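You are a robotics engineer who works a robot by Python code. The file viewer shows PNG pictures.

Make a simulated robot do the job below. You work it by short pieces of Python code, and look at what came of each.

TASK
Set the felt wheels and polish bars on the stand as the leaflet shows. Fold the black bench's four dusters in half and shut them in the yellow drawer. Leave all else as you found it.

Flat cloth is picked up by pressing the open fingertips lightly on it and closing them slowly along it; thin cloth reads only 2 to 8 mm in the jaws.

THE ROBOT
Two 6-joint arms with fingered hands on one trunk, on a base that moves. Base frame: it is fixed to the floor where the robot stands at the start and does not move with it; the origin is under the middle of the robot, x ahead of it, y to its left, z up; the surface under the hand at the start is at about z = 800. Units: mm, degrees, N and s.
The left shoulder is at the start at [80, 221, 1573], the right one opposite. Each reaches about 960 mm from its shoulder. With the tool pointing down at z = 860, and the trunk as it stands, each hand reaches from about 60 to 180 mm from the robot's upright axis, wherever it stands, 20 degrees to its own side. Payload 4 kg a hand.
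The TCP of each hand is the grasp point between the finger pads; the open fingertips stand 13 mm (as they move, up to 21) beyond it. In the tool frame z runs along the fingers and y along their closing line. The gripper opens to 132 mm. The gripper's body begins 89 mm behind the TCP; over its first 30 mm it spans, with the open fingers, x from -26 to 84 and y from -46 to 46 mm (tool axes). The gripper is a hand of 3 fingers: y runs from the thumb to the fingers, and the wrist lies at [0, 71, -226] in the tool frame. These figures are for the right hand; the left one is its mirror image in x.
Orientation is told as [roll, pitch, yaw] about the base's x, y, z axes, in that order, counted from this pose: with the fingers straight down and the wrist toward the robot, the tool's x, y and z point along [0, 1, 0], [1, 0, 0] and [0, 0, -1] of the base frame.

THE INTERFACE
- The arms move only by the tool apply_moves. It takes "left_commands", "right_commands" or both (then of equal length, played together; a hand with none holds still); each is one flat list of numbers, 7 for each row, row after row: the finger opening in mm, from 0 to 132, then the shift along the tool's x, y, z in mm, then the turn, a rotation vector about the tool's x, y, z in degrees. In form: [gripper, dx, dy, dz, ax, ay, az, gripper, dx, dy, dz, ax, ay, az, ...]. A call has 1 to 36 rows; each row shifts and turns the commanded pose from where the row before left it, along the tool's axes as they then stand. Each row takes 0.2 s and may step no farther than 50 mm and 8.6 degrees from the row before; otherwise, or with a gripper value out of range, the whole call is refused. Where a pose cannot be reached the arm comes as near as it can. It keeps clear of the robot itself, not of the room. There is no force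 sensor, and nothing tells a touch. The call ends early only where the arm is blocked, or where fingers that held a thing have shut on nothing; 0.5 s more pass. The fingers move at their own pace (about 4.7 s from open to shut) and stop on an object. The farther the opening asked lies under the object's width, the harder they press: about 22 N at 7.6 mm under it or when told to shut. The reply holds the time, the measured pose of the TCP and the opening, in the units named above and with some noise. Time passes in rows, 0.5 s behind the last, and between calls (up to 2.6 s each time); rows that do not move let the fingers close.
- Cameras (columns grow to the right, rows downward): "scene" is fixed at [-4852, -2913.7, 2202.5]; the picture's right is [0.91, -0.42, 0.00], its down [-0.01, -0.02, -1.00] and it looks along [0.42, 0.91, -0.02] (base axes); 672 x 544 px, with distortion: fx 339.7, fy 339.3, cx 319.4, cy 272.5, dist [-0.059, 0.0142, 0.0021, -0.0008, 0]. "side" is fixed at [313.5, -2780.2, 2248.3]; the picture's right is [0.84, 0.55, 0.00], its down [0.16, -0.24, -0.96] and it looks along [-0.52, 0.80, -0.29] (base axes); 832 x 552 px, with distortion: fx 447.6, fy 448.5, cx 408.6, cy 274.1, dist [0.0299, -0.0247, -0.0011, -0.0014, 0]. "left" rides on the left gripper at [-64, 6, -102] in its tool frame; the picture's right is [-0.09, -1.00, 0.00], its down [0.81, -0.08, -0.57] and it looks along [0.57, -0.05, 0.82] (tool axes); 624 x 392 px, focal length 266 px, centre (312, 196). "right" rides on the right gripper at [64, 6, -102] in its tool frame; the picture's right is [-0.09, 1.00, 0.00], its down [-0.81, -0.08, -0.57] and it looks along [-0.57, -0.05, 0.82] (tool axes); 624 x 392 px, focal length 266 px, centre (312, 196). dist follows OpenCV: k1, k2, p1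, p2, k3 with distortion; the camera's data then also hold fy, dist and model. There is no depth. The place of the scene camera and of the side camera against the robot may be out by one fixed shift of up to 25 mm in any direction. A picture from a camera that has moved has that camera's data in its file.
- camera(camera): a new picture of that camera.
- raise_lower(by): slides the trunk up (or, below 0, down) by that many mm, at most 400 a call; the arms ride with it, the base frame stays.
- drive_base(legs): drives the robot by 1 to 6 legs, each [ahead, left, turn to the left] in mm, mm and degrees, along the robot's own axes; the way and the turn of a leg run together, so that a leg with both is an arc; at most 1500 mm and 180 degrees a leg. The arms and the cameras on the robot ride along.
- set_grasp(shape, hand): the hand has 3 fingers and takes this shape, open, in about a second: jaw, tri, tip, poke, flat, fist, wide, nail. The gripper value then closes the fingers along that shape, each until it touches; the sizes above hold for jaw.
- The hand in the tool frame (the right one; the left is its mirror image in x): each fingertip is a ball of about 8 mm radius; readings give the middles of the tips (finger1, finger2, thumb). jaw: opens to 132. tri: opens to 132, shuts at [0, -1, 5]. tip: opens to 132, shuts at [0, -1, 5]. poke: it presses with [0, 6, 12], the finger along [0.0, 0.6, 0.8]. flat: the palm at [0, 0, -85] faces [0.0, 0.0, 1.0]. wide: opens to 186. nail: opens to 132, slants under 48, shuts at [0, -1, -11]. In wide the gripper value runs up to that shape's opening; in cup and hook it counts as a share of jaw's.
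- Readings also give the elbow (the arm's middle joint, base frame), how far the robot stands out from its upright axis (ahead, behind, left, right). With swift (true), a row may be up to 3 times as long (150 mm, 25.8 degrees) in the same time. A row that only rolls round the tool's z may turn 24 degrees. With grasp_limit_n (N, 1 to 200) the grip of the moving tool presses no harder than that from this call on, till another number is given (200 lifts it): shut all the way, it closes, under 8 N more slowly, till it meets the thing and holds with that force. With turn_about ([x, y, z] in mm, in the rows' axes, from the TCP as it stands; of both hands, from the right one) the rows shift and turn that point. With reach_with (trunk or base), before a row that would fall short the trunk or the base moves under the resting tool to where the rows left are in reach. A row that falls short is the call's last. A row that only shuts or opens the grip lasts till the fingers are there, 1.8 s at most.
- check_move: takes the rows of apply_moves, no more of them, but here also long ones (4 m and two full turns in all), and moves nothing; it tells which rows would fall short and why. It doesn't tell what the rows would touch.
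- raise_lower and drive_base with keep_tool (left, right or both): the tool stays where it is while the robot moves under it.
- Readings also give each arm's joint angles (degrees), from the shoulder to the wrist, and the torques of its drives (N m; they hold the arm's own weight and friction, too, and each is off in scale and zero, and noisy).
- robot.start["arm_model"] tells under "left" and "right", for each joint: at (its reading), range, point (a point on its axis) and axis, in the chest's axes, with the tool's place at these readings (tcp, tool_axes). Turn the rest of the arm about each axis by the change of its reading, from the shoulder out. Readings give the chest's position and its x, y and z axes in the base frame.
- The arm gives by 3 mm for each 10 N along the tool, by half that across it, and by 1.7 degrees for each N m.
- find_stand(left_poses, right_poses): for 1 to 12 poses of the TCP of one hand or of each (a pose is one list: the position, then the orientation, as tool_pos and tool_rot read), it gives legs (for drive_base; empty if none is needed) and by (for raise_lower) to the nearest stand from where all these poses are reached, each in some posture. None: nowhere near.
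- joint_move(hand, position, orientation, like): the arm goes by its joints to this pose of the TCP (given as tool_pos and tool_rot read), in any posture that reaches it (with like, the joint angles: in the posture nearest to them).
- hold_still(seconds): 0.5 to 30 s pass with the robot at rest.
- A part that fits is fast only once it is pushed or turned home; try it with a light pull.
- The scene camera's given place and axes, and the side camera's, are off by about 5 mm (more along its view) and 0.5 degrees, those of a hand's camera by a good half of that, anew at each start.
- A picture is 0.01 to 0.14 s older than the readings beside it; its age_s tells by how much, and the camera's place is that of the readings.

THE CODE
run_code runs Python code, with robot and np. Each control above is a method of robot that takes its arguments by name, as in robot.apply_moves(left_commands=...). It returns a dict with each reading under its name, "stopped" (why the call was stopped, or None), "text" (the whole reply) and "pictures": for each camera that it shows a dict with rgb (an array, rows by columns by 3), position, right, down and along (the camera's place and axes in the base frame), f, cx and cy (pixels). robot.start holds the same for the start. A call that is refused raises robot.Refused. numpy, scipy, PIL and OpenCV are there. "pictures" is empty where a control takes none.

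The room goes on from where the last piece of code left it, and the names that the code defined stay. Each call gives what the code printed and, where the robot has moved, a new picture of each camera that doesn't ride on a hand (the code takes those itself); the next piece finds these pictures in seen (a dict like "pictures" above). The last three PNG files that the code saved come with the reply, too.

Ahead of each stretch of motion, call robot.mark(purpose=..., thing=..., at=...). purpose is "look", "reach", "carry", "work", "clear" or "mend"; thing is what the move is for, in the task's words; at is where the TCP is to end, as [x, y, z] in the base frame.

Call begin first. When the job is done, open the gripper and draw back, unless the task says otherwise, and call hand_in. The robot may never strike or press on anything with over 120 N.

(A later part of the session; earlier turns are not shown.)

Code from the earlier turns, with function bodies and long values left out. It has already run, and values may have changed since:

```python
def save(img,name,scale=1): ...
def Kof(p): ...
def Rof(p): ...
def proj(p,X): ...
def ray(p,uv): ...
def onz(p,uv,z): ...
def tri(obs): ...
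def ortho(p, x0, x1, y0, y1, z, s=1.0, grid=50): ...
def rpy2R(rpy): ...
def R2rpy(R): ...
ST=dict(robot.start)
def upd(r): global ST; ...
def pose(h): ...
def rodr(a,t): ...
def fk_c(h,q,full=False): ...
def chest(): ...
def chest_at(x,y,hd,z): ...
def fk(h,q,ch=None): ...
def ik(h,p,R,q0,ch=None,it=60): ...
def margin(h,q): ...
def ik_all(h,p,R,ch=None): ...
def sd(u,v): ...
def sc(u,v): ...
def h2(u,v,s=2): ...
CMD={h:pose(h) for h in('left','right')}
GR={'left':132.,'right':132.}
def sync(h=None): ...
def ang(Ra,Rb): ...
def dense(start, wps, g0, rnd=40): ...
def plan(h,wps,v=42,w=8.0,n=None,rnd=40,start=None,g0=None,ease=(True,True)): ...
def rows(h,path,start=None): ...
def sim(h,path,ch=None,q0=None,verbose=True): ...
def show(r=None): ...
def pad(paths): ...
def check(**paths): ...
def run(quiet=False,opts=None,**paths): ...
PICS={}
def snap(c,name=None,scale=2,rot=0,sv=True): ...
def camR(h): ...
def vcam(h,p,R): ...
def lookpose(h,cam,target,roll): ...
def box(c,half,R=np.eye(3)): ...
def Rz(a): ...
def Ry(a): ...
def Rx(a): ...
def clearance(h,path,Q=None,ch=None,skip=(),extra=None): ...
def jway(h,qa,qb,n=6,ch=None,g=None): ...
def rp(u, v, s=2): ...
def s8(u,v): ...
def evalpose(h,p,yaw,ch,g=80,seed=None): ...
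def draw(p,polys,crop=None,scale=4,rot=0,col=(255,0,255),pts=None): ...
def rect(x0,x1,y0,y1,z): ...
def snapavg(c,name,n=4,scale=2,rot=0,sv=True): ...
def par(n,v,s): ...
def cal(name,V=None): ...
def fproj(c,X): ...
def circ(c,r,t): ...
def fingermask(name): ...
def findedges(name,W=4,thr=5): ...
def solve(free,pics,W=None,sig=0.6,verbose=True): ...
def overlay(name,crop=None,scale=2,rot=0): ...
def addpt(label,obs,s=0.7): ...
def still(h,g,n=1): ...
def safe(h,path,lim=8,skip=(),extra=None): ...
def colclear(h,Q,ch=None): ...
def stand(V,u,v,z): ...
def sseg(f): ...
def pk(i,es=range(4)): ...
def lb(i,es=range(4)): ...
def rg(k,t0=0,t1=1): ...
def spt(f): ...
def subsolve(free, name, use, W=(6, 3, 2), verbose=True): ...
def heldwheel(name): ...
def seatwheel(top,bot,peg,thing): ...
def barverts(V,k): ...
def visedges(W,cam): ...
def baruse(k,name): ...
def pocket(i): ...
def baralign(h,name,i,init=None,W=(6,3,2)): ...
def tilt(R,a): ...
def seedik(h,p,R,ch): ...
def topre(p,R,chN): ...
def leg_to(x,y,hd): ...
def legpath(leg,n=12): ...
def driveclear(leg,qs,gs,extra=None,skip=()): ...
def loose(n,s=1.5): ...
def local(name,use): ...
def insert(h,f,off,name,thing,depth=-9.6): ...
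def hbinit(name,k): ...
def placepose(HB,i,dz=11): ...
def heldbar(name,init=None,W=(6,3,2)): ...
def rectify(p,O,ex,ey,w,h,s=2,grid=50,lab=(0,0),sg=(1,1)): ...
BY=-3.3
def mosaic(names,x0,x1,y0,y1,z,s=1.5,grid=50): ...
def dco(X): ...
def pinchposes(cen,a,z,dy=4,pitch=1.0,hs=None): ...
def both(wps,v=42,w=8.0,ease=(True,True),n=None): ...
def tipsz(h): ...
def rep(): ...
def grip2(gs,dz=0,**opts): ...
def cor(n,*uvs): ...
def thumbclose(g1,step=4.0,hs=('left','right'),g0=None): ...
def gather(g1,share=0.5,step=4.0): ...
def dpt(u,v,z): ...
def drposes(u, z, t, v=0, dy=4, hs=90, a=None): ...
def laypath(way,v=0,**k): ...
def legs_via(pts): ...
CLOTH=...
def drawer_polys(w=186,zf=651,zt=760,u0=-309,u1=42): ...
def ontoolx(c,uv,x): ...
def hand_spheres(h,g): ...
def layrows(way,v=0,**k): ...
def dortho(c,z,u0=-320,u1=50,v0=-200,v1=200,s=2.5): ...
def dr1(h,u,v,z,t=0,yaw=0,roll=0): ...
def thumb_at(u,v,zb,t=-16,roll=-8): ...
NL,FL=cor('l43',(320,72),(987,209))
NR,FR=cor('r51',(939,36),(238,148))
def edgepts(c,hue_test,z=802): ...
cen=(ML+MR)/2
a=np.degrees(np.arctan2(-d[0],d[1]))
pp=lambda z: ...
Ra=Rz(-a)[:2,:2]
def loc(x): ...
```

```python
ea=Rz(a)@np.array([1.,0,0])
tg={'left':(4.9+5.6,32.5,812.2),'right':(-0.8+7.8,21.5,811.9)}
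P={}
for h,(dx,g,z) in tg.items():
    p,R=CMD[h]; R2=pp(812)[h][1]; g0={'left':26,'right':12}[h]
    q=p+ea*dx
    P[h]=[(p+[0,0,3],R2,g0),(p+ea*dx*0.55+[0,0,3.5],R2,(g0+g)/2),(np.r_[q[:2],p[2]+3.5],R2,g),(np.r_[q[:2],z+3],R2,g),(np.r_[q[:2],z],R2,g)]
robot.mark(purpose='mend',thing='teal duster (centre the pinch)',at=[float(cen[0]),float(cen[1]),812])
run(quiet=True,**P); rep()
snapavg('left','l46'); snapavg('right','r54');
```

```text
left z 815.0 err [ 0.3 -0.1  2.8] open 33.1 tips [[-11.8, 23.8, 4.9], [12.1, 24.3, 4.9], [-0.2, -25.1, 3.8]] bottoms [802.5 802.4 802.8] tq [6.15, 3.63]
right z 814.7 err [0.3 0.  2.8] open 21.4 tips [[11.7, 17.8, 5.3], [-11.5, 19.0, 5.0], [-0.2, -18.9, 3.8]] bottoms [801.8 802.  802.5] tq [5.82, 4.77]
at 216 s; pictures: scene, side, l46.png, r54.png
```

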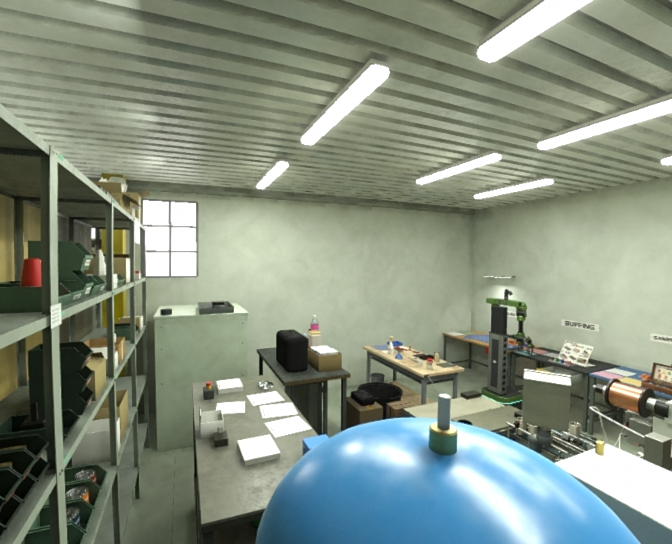

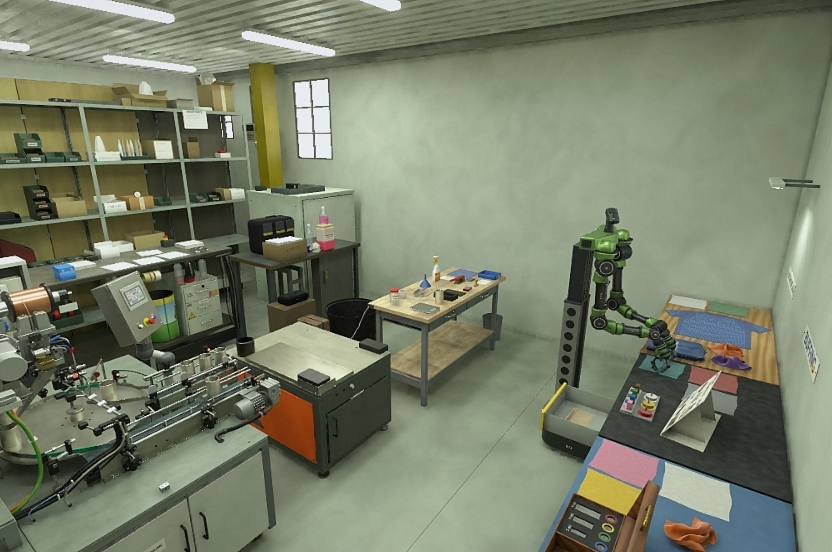

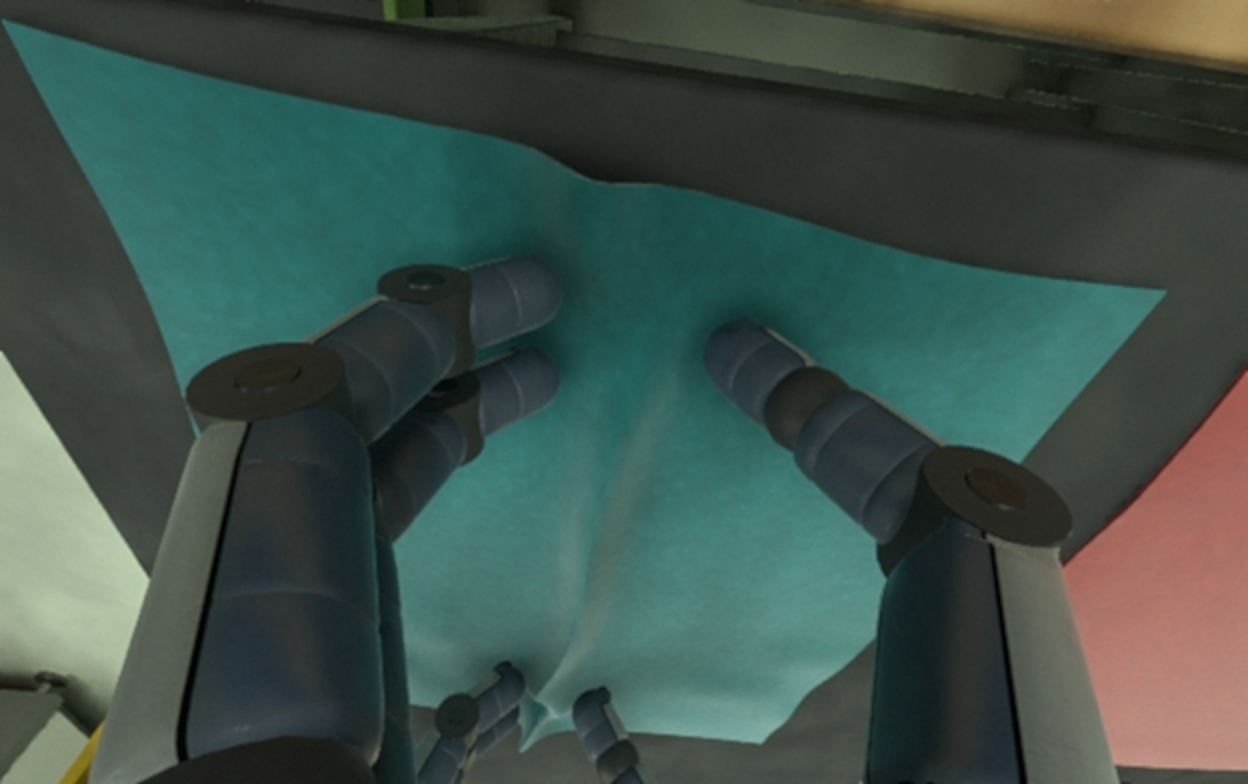

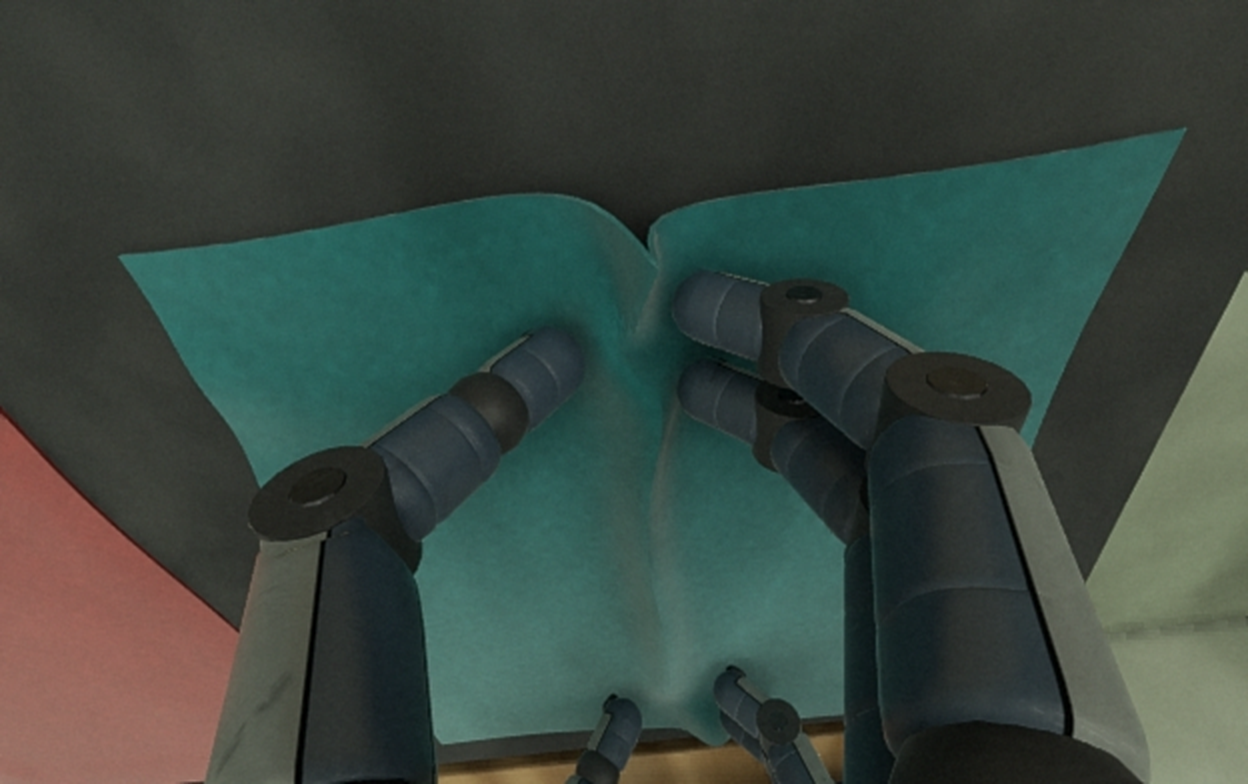

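```python
def gather2(seq,share=0.5):
    paths={}
    for h,gs in seq.items():
        p,R=CMD[h]; g=GR[h]; y=R[:,1].copy(); y[2]=0; y/=np.linalg.norm(y)
        paths[h]=[(p+y*(g-gg)/2*share,R,gg) for gg in gs]
    run(quiet=True,**paths)
robot.mark(purpose='reach',thing='teal duster',at=[float(cen[0]),float(cen[1]),812])
try:
    gather2({'left':[28.5,24.5,20.5,16.5,12.5,8.5,4.3,0],'right':[21.5,21.5,21.5,17.2,12.9,8.6,4.3,0]},0.4)
except RuntimeError: pass
rep()
snapavg('left','l47'); snapavg('right','r55');
```

```text
left z 812.8 err [ 1.1 -0.4  0.6] open 5.5 tips [[-11.7, 5.3, 3.1], [11.4, 6.3, 3.1], [-0.4, -6.7, 0.1]] bottoms [801.8 801.8 804.6] tq [5.47, 4.8]
right z 812.7 err [ 1.  -0.2  0.8] open 8.7 tips [[11.2, 8.4, 2.4], [-11.9, 6.1, 3.2], [0.4, -6.1, -0.3]] bottoms [802.5 801.6 804.9] tq [4.71, 5.17]
at 219 s; pictures: scene, side, l47.png, r55.png
```

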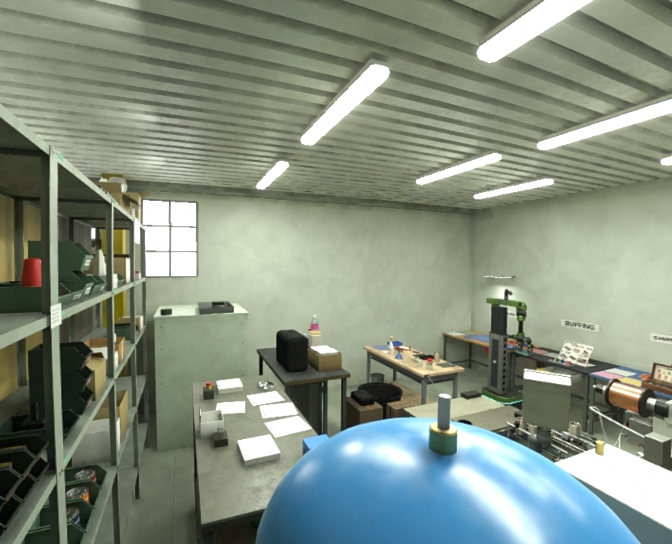

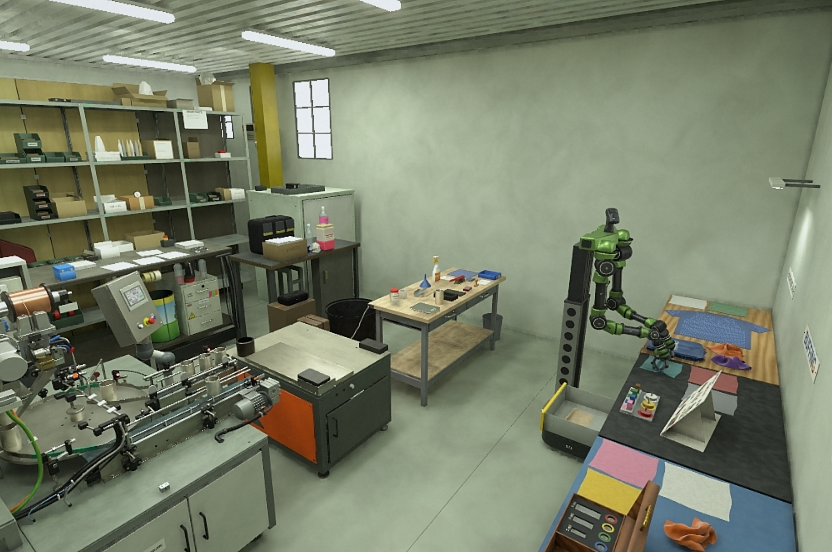

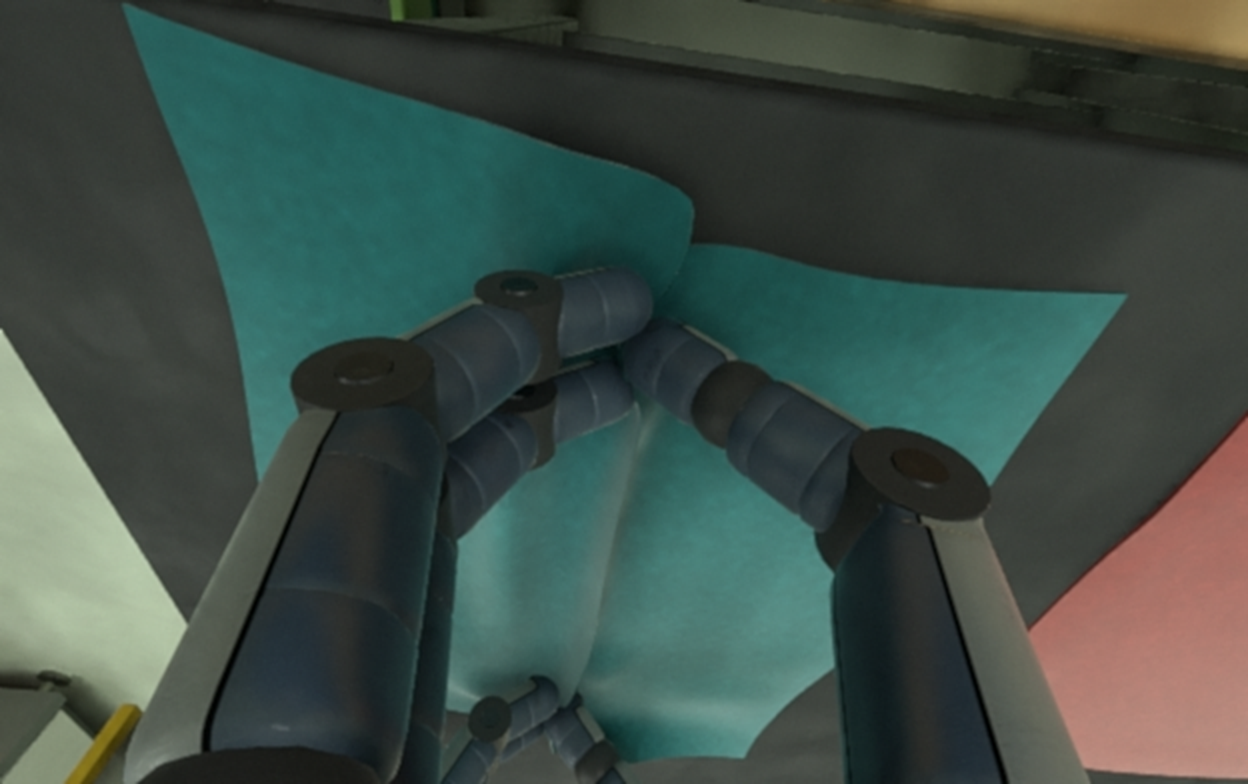

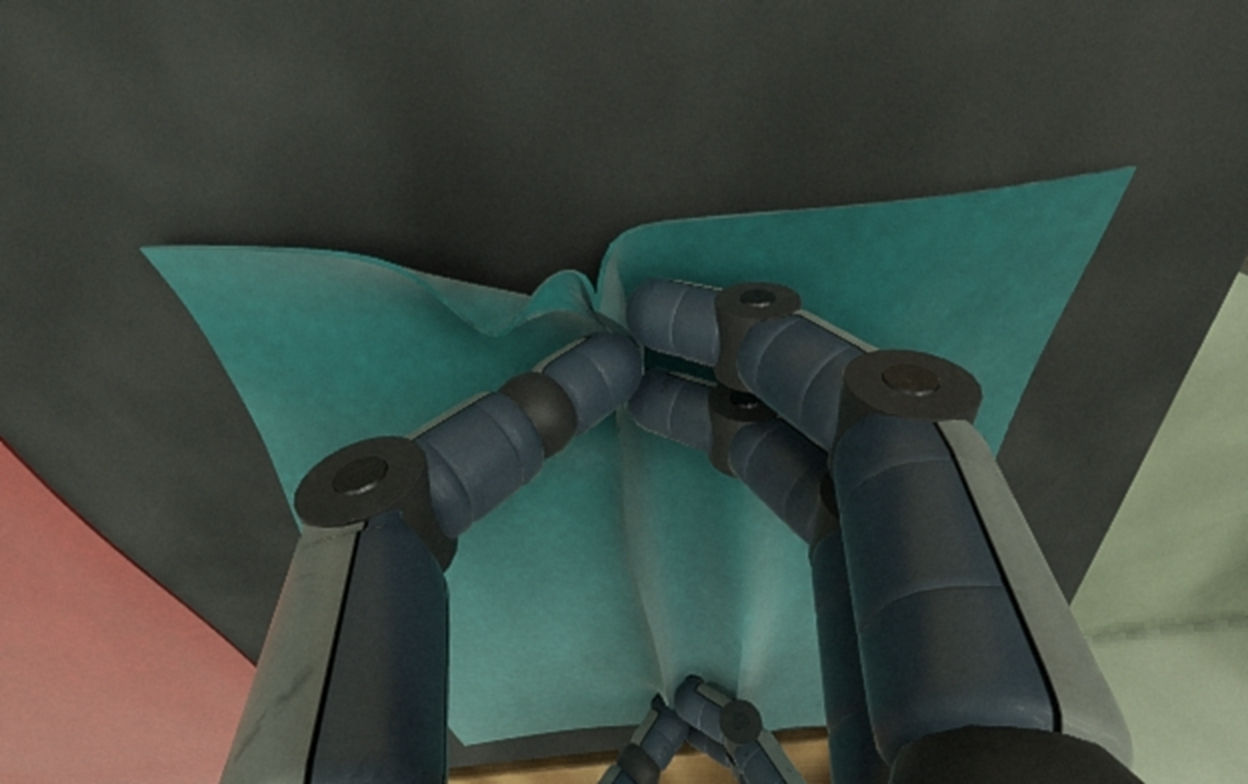

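```python
cl_,cr_=cal('l47'),cal('r55')
print('L',[loc(x) for x in cor('l47',(123,3),(1127,294))],loc(pose('left')[0]),'R',[loc(x) for x in cor('r55',(1137,166),(139,247))],loc(pose('right')[0]))
robot.mark(purpose='work',thing='teal duster (fold in half)',at=[float(cen[0]),float(cen[1]),955])
P=both({h:[(CMD[h][0]+[0,0,143],CMD[h][1],0,0)] for h in('left','right')},v=16)
for h in P: sim(h,P[h])
run(**P)
snapavg('left','l48'); snapavg('right','r56'); p=snapavg('side','s11',sv=False); save(p['rgb'][310:400,620:710],'s11.png',9)
```

```text
L [array([-94.6, 132.6]), array([104.2, 112.9])] [-0.4 86. ] R [array([-111.3, -114.9]), array([  94.1, -132.3])] [ -4.1 -91.6]
left rows 10 err 0.0 margin 18.2 jump 3.1 q [ -25.1   -1.6  111.   -17.1  -74.6 -153.8]
right rows 10 err 0.0 margin 18.3 jump 3.0 q [ -20.7   -5.   114.5  -17.1  -74.7 -153.7]
left [258.1, 504.3, 953.9] [-0.2, -1.3, 178.7] open 2.9 cmd err [-1.   0.1 -1.3] 0.2 q [ -25.2   -2.1  111.4  -17.2  -74.4 -153.9]
right [238.6, 327.2, 954.8] [0.1, -1.3, 171.1] open 8.5 cmd err [-1.  -0.2 -0.1] 0.2 q [ -20.9   -5.4  115.   -17.1  -74.7 -153.8]
t 221.2 base [-218.6, 455.6, -2.7] chest [-215.5, 457.6, 1480.1] stopped None
at 222 s; pictures: scene, side, l48.png, r56.png, s11.png
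```

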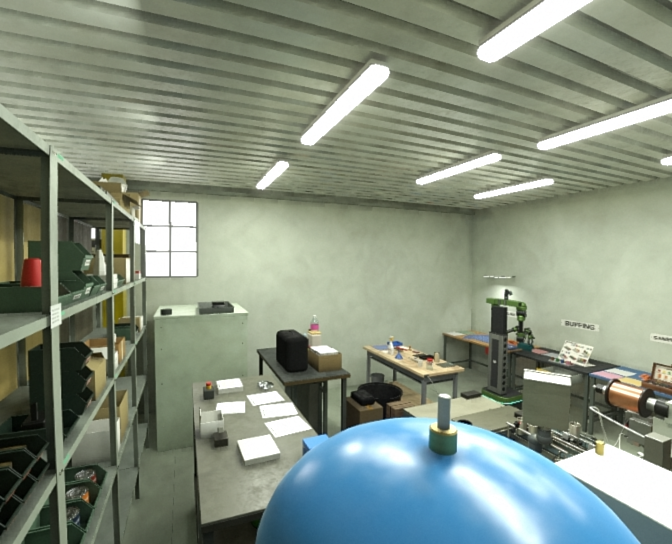

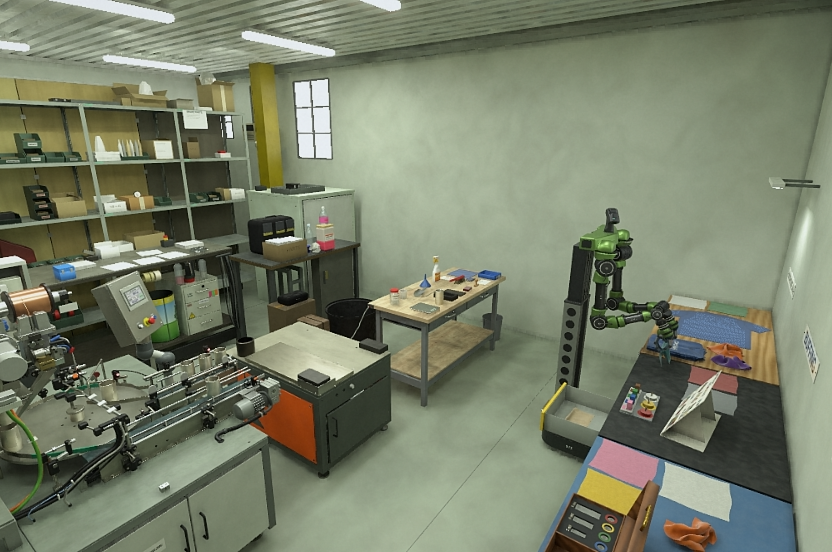

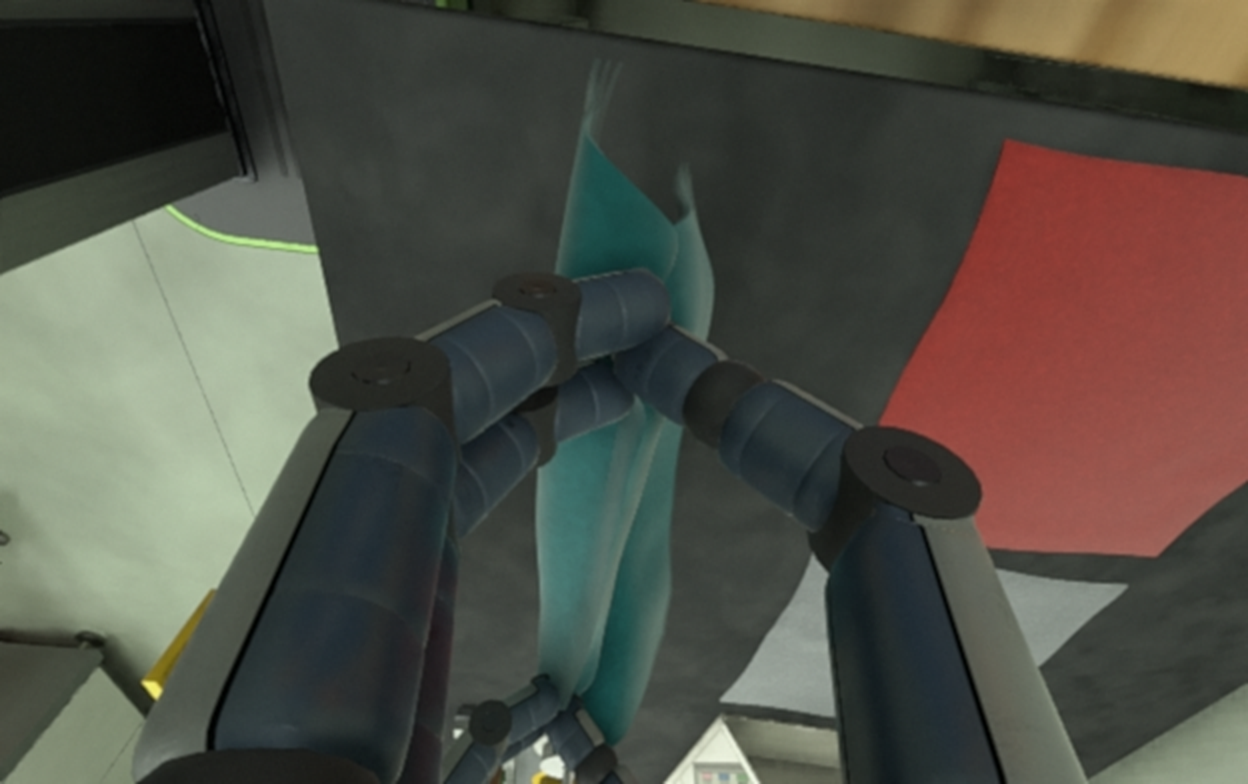

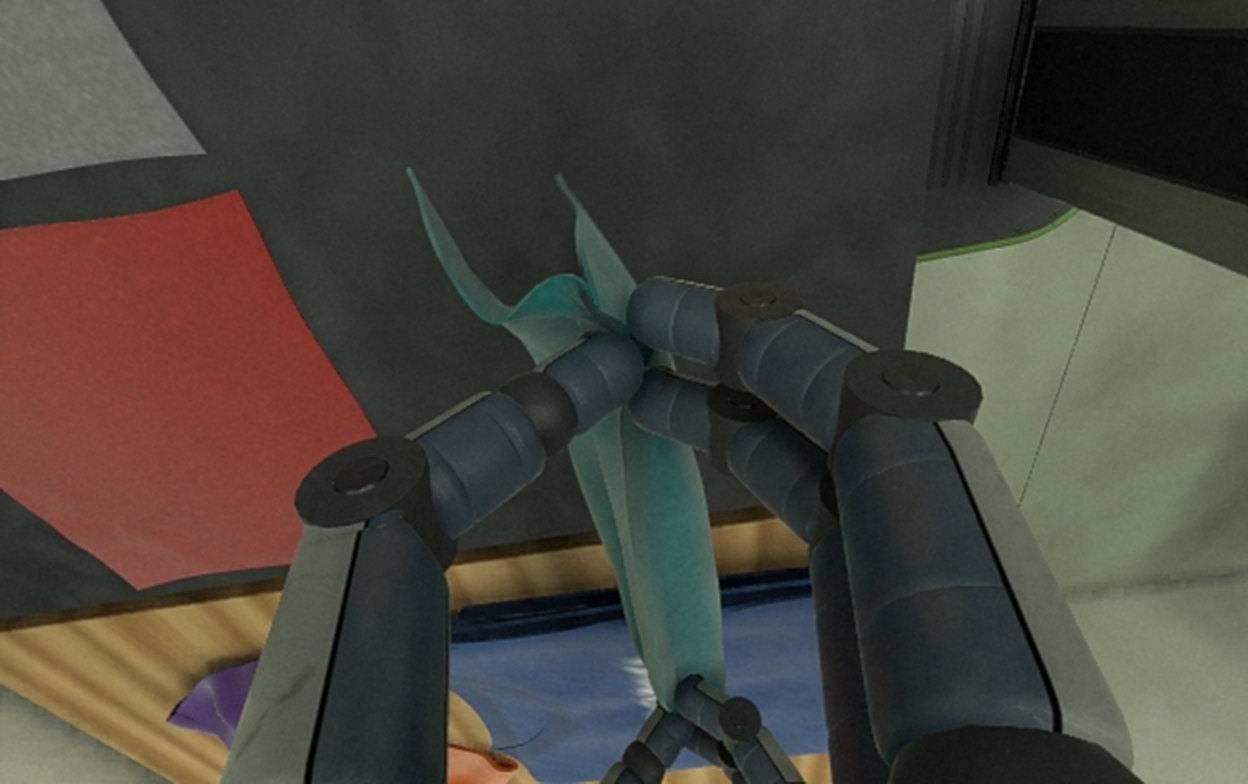

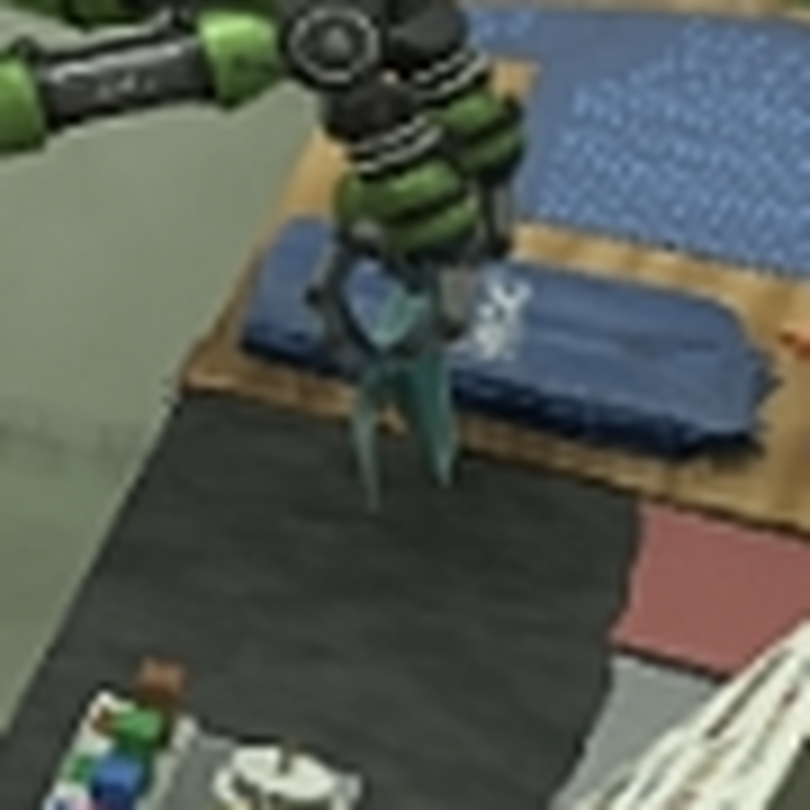

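```python
rep()
snapavg('left','l49',n=8,sv=False); snapavg('right','r57',n=8,sv=False)
def boost(im,g=1.6): return np.clip(im.astype(float)*g,0,255).astype(np.uint8)
save(boost(PICS['l49']['rgb'][20:240,250:400]),'a.png',5); save(boost(PICS['r57']['rgb'][300:392,295:400]),'b.png',9); save(boost(PICS['r57']['rgb'][70:240,190:380]),'c.png',5)
```

```text
left z 953.9 err [-1.   0.1 -1.3] open 2.9 tips [[-11.8, 0.8, 1.4], [12.0, 6.5, 4.1], [-0.1, -4.9, 1.4]] bottoms [944.6 941.9 944.4] tq [8.96, 6.48]
right z 954.8 err [-1.  -0.2 -0.1] open 8.5 tips [[11.2, 8.4, 2.4], [-11.6, 5.7, 1.9], [0.4, -6.1, -0.3]] bottoms [944.6 945.  947. ] tq [7.79, 7.13]
at 222 s; pictures: a.png, b.png, c.png
```

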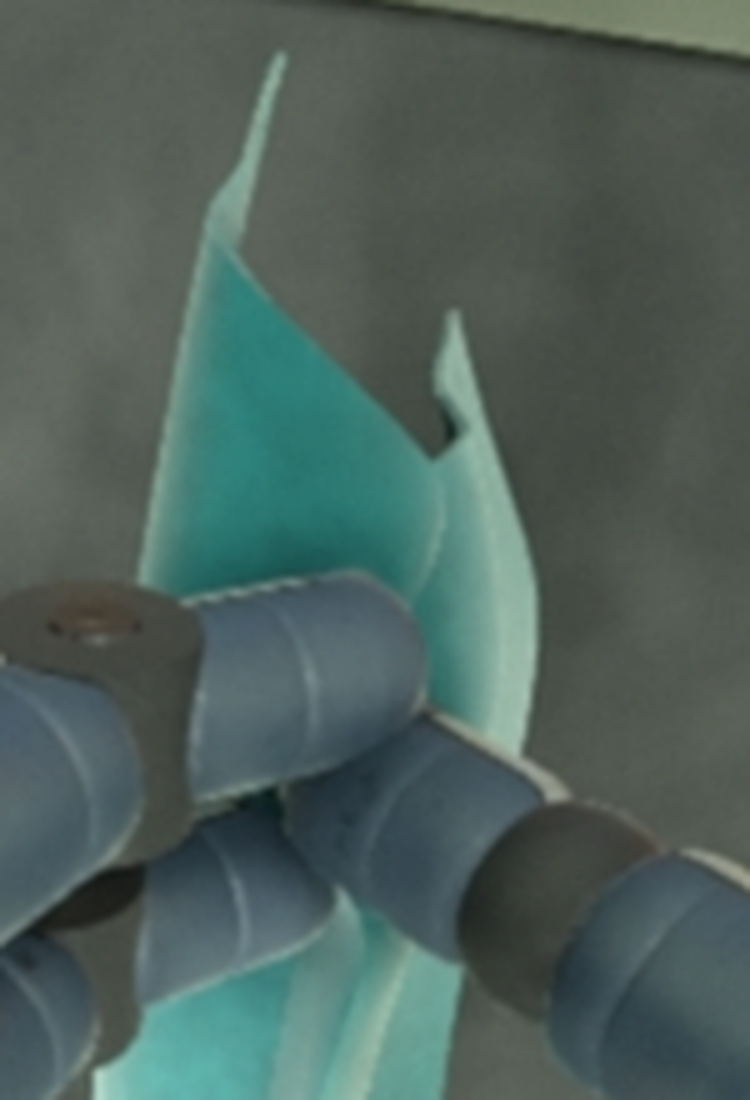

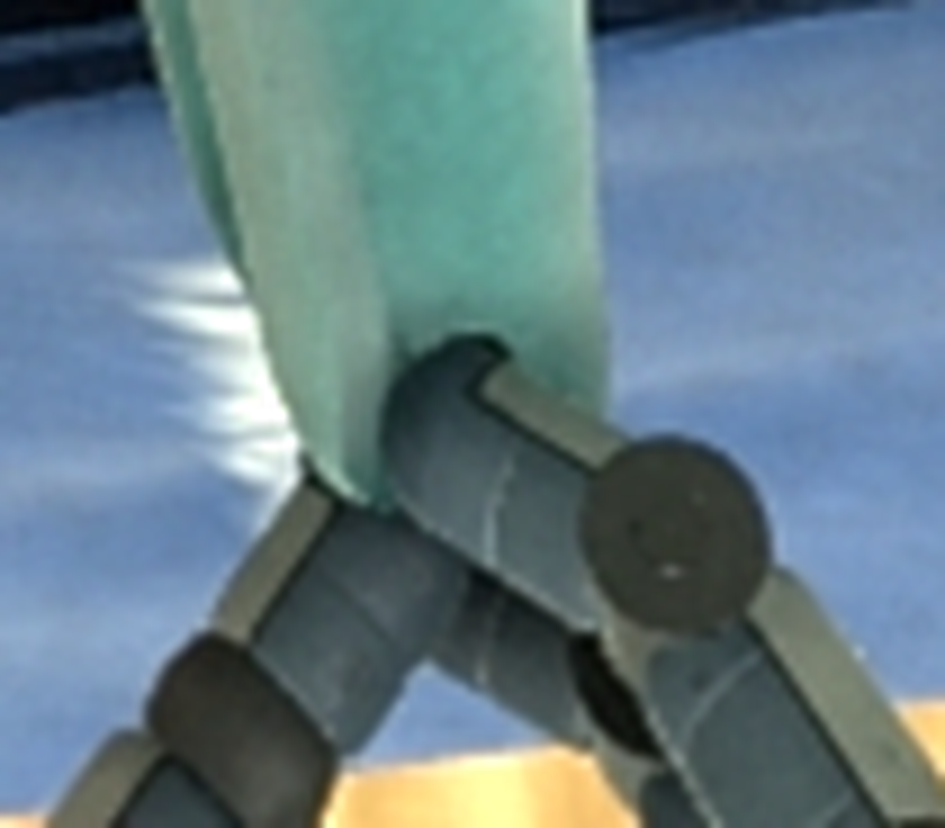

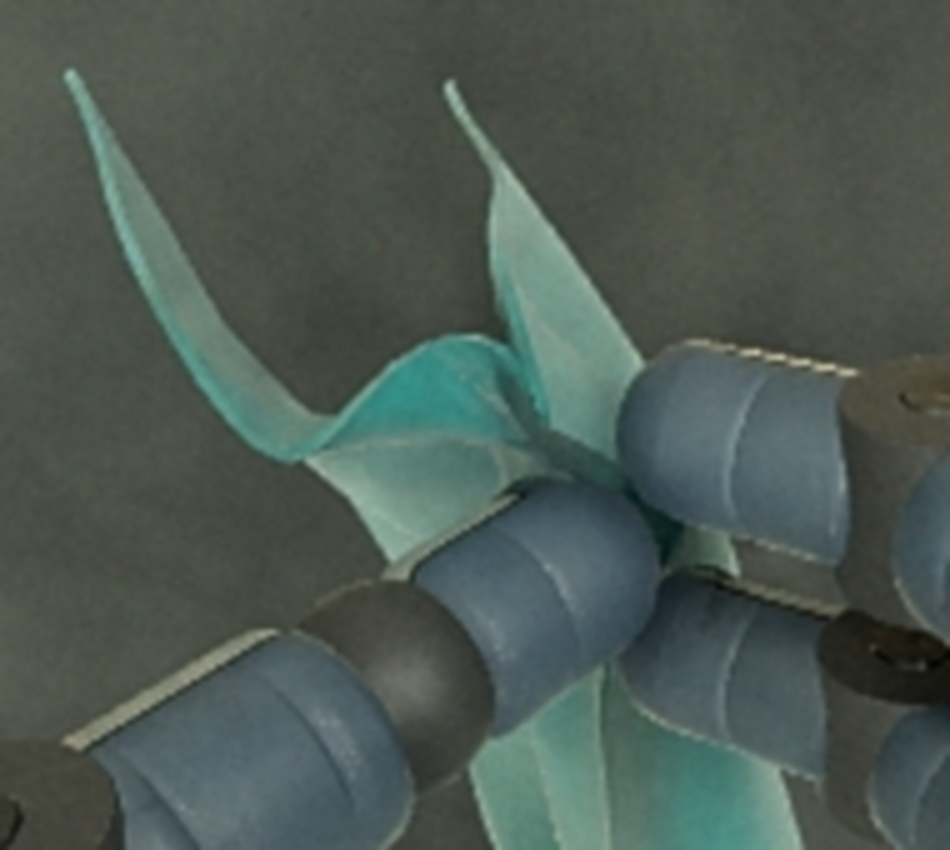

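```python
SB=dpt(-525,0,0)[:2]; EXTRA=CLOTH
L,cl=legs_via([(-410,170,-3.0),(SB[0],SB[1]-6,BY)]); print(L,cl)
robot.mark(purpose='carry',thing='teal duster to the yellow drawer',at=[10,-304,955])
r=upd(robot.drive_base(legs=L)); sync(); show()
snapavg('left','l50'); snapavg('right','r58'); p=snapavg('side','s12',n=6,sv=False); save(p['rgb'][330:470,520:660],'s12.png',7)
```

```text
[[-176.96304038630416, -294.7637569036665, -0.2999999999999998], [-19.654289090575187, -455.04694194033993, -0.2999999999999998]] {'lefttable': 24, 'righttable': 25, 'rightblock': 39, 'rightstand': 42, 'leftblock': 35, 'leftstand': 38}
left [11.6, -233.0, 953.8] [-0.2, -1.3, 178.2] open 2.9 cmd err [0. 0. 0.] 0.0 q [ -25.2   -2.   111.4  -17.3  -74.5 -153.9]
right [-9.4, -409.4, 955.0] [0.2, -1.3, 170.6] open 8.5 cmd err [0. 0. 0.] 0.0 q [ -20.9   -5.3  115.   -17.2  -74.8 -153.8]
t 227.3 base [-466.3, -274.9, -3.4] chest [-462.5, -274.3, 1480.1] stopped None
at 228 s; pictures: scene, side, l50.png, r58.png, s12.png
```

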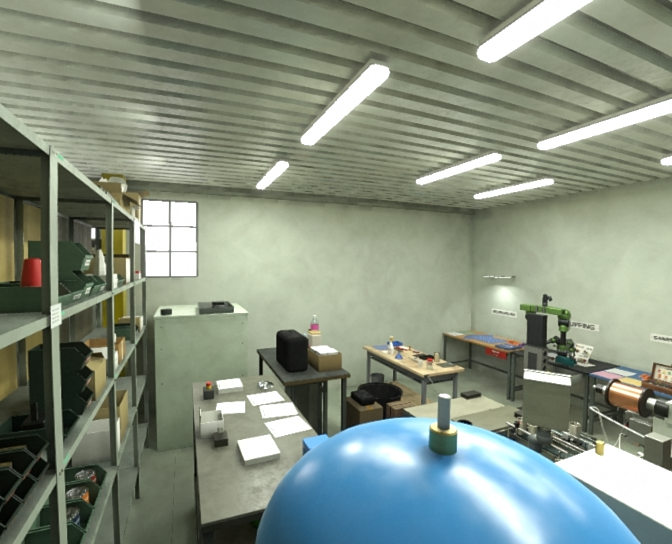

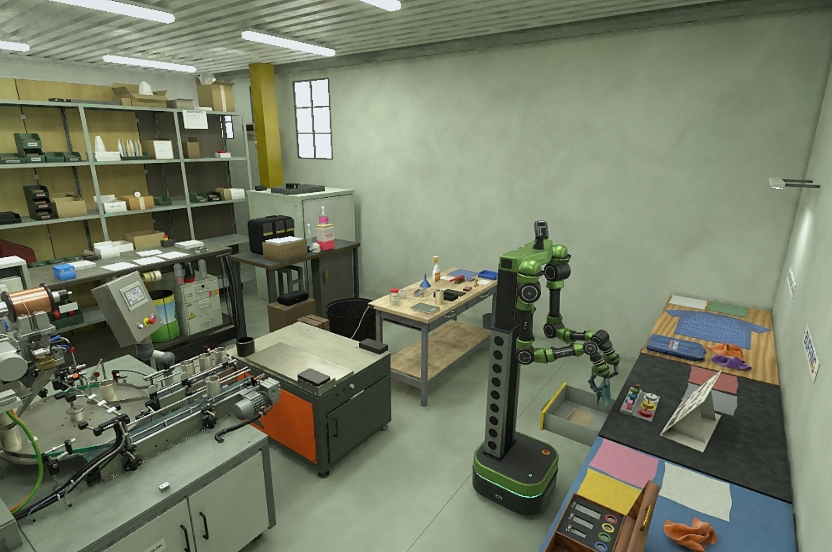

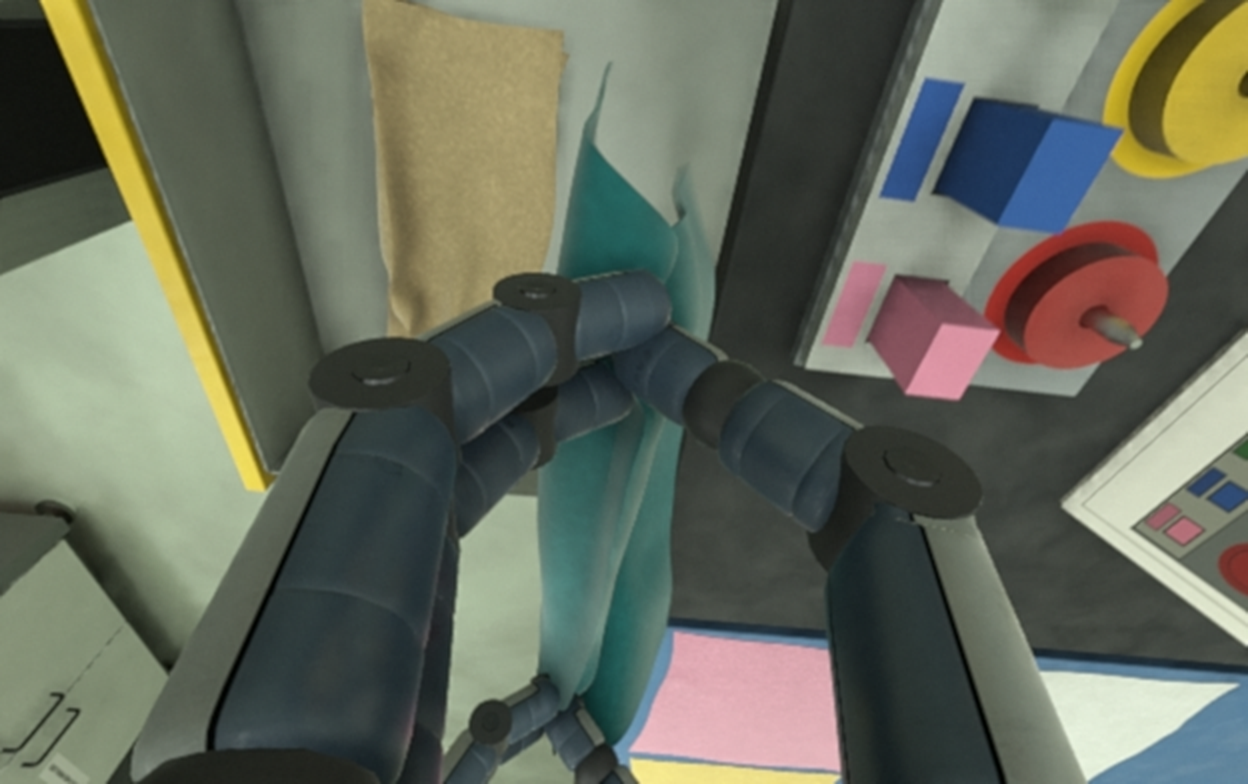

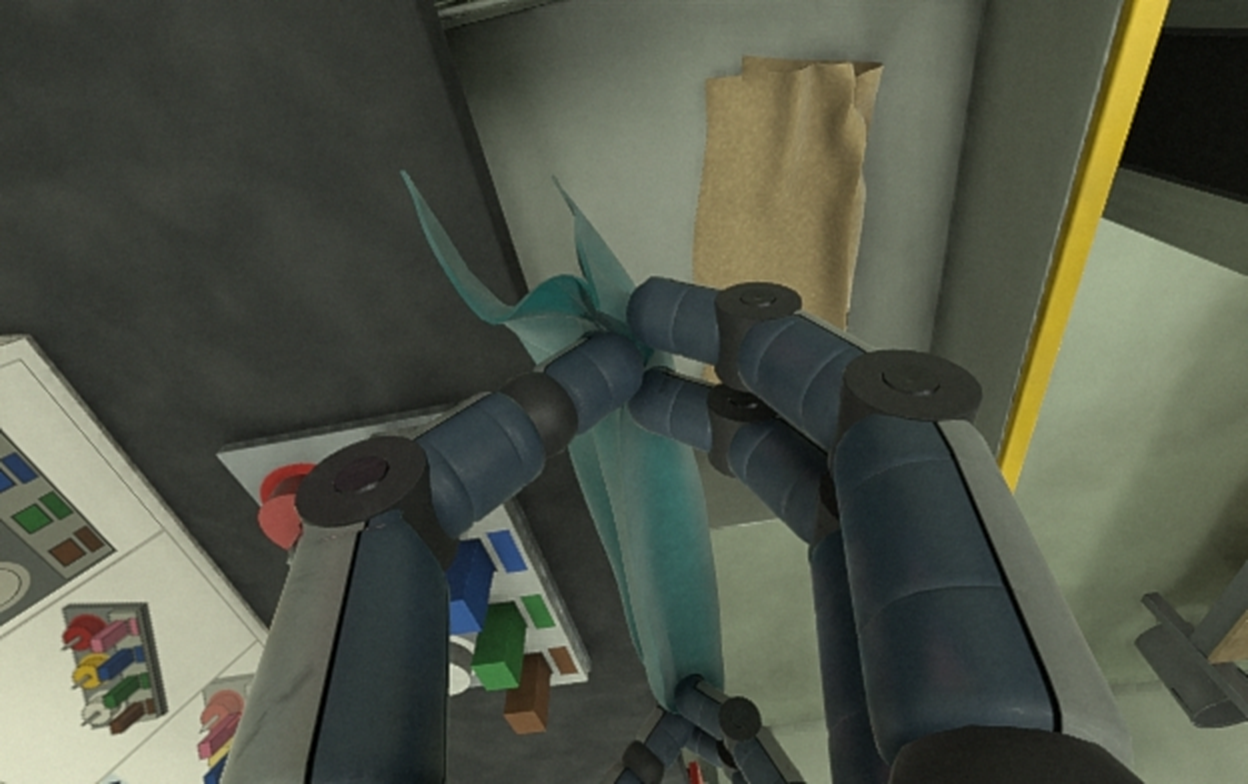

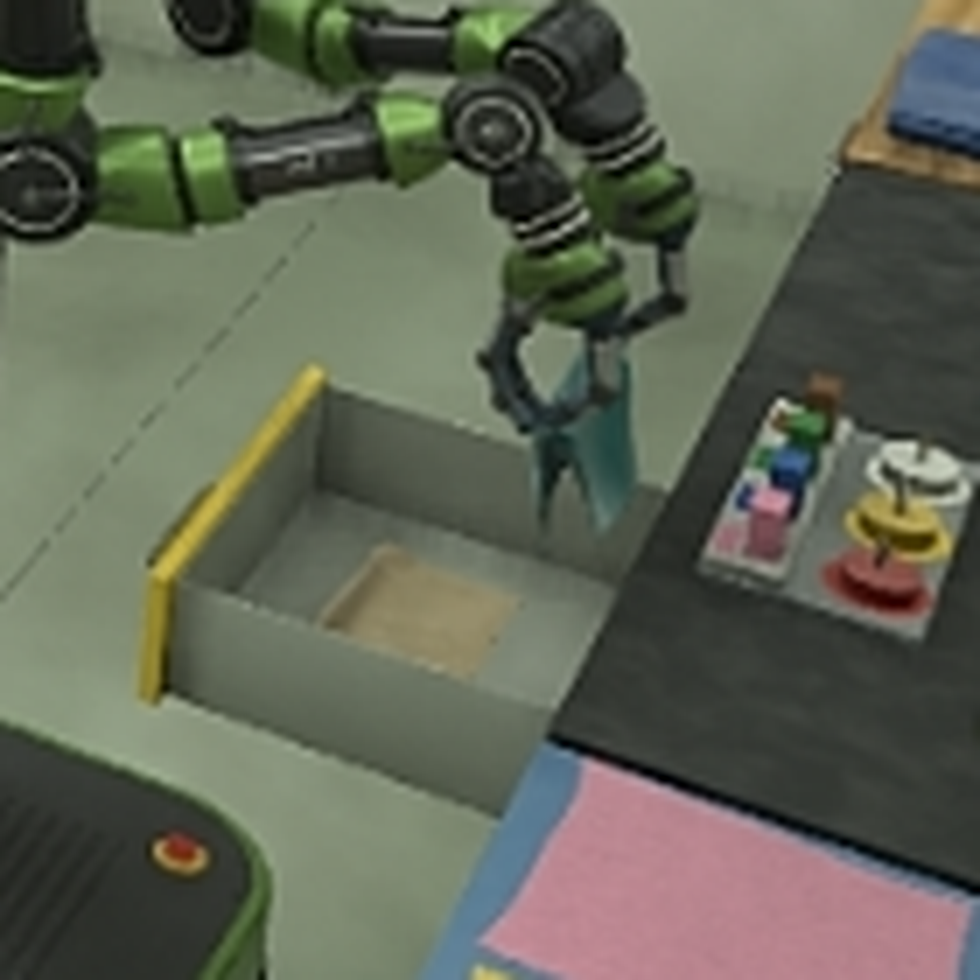

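```python
cl_,cr_=cal('l50'),cal('r58')
print('edge',[dco(onz(cl_,h2(*uv),801)) for uv in[(795,10),(722,300)]],[dco(onz(cr_,h2(*uv),801)) for uv in[(420,10),(510,270)]])
print('right wall',[dco(onz(cl_,h2(*uv),760)) for uv in[(520,494),(272,472)]],'left wall',[dco(onz(cr_,h2(*uv),760)) for uv in[(720,528),(778,519)]])
print('tan',dco(onz(cr_,h2(707,80),654)),dco(onz(cr_,h2(743,57),654)),dco(onz(cl_,h2(562,32),654)))
print('hands',dco(CMD['left'][0]),dco(CMD['right'][0]))
print('corners',[dco(onz(cl_,h2(*uv),830)) for uv in[(610,62),(686,165)]],[dco(onz(cr_,h2(*uv),835)) for uv in[(403,171),(554,177)]])
hs=np.linalg.norm((CMD['left'][0]-CMD['right'][0])[:2])/2; print(hs)
way=[(-88,915,0,0,20),(-84,870,4,0,30),(-62,795,12,0,12),(-108,765,15,0,20),(-205,695,16,0,10),(-226,690,16,0,0)]
W=laypath(way,v=-2,hs=hs)
P=both(W,v=18,w=5)
for h in P:
    Q=sim(h,P[h]); print(clearance(h,P[h],Q))
print(max(abs(np.linalg.norm(a_[0]-b_[0])-2*hs) for a_,b_ in zip(P['left'],P['right'])))
```

```text
edge [array([ -9.3, 137.9, 801. ]), array([ -9.6,  15.9, 801. ])] [array([ -11.3, -189.1,  801. ]), array([-11.6, -81. , 801. ])]
right wall [array([-119.2, -186.4,  760. ]), array([-309.3, -188.4,  760. ])] left wall [array([-99. , 185.4, 760. ]), array([-146.9,  185.2,  760. ])]
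tan [-138.8 -127.4  654. ] [-162.9 -135.5  654. ] [-113.5  114.7  654. ]
hands [-62.1  71.  953.8] [ -72.9 -106.3  955. ]
corners [array([-76.7, 114.7, 830. ]), array([-43.5,  84.1, 830. ])] [array([   6.7, -140.3,  835. ]), array([ -50. , -126.3,  835. ])]
88.82280112673772
left rows 22 err 0.0 margin 19.0 jump 6.0 q [-54.9 -19.2  74.5 -73.4 -47.3 -70.7]
{'dfront': (16, 21, 23), 'dfloor': (21, 21, 7), 'dL': (25, 21, 24), 'table': (29, 9, 33), 'block': (58, 9, 29)}
right rows 22 err 0.0 margin 18.7 jump 6.0 q [-53.3 -19.9  74.9 -74.3 -45.7 -70.5]
{'dfront': (16, 21, 23), 'dfloor': (21, 21, 0), 'dR': (22, 21, 24), 'table': (29, 9, 33)}
0.6653277166843736
at 228 s; pictures: none, as the robot has not moved
```

```python
way=[(-95,925,0,0,20),(-92,865,3,0,30),(-64,797,12,0,12),(-108,765,15,0,20),(-205,695,16,0,10),(-226,690,16,0,0)]
W=laypath(way,v=-2,hs=hs)
P=both(W,v=18,w=5)
for h in P:
    Q=sim(h,P[h]); print(clearance(h,P[h],Q))
robot.mark(purpose='carry',thing='teal duster into the yellow drawer',at=list(map(float,dpt(-226,0,690))))
run(**P)
snapavg('left','l51'); snapavg('right','r59');
```

```text
left rows 22 err 0.0 margin 19.0 jump 6.4 q [-54.9 -19.2  74.5 -73.4 -47.3 -70.7]
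{'dfront': (16, 21, 23), 'dfloor': (21, 21, 7), 'dL': (25, 21, 24), 'table': (32, 10, 29)}
right rows 22 err 0.0 margin 18.8 jump 6.3 q [-53.3 -19.9  74.9 -74.3 -45.7 -70.5]
{'dfront': (16, 21, 23), 'dfloor': (21, 21, 0), 'dR': (22, 21, 24), 'table': (32, 9, 33)}
left [-151.0, -209.3, 690.5] [1.2, 15.9, -179.4] open 2.9 cmd err [ 0.1 -1.5  0.5] 0.3 q [-54.5 -19.4  74.7 -73.5 -46.8 -70.8]
right [-161.6, -386.1, 690.0] [-1.5, 15.9, 172.6] open 8.3 cmd err [-0.2 -0.9  0. ] 0.4 q [-53.2 -20.   75.  -74.3 -45.4 -70.6]
t 232.8 base [-466.4, -275.2, -3.4] chest [-464.4, -276.9, 1480.1] stopped None
at 233 s; pictures: scene, side, l51.png, r59.png
```

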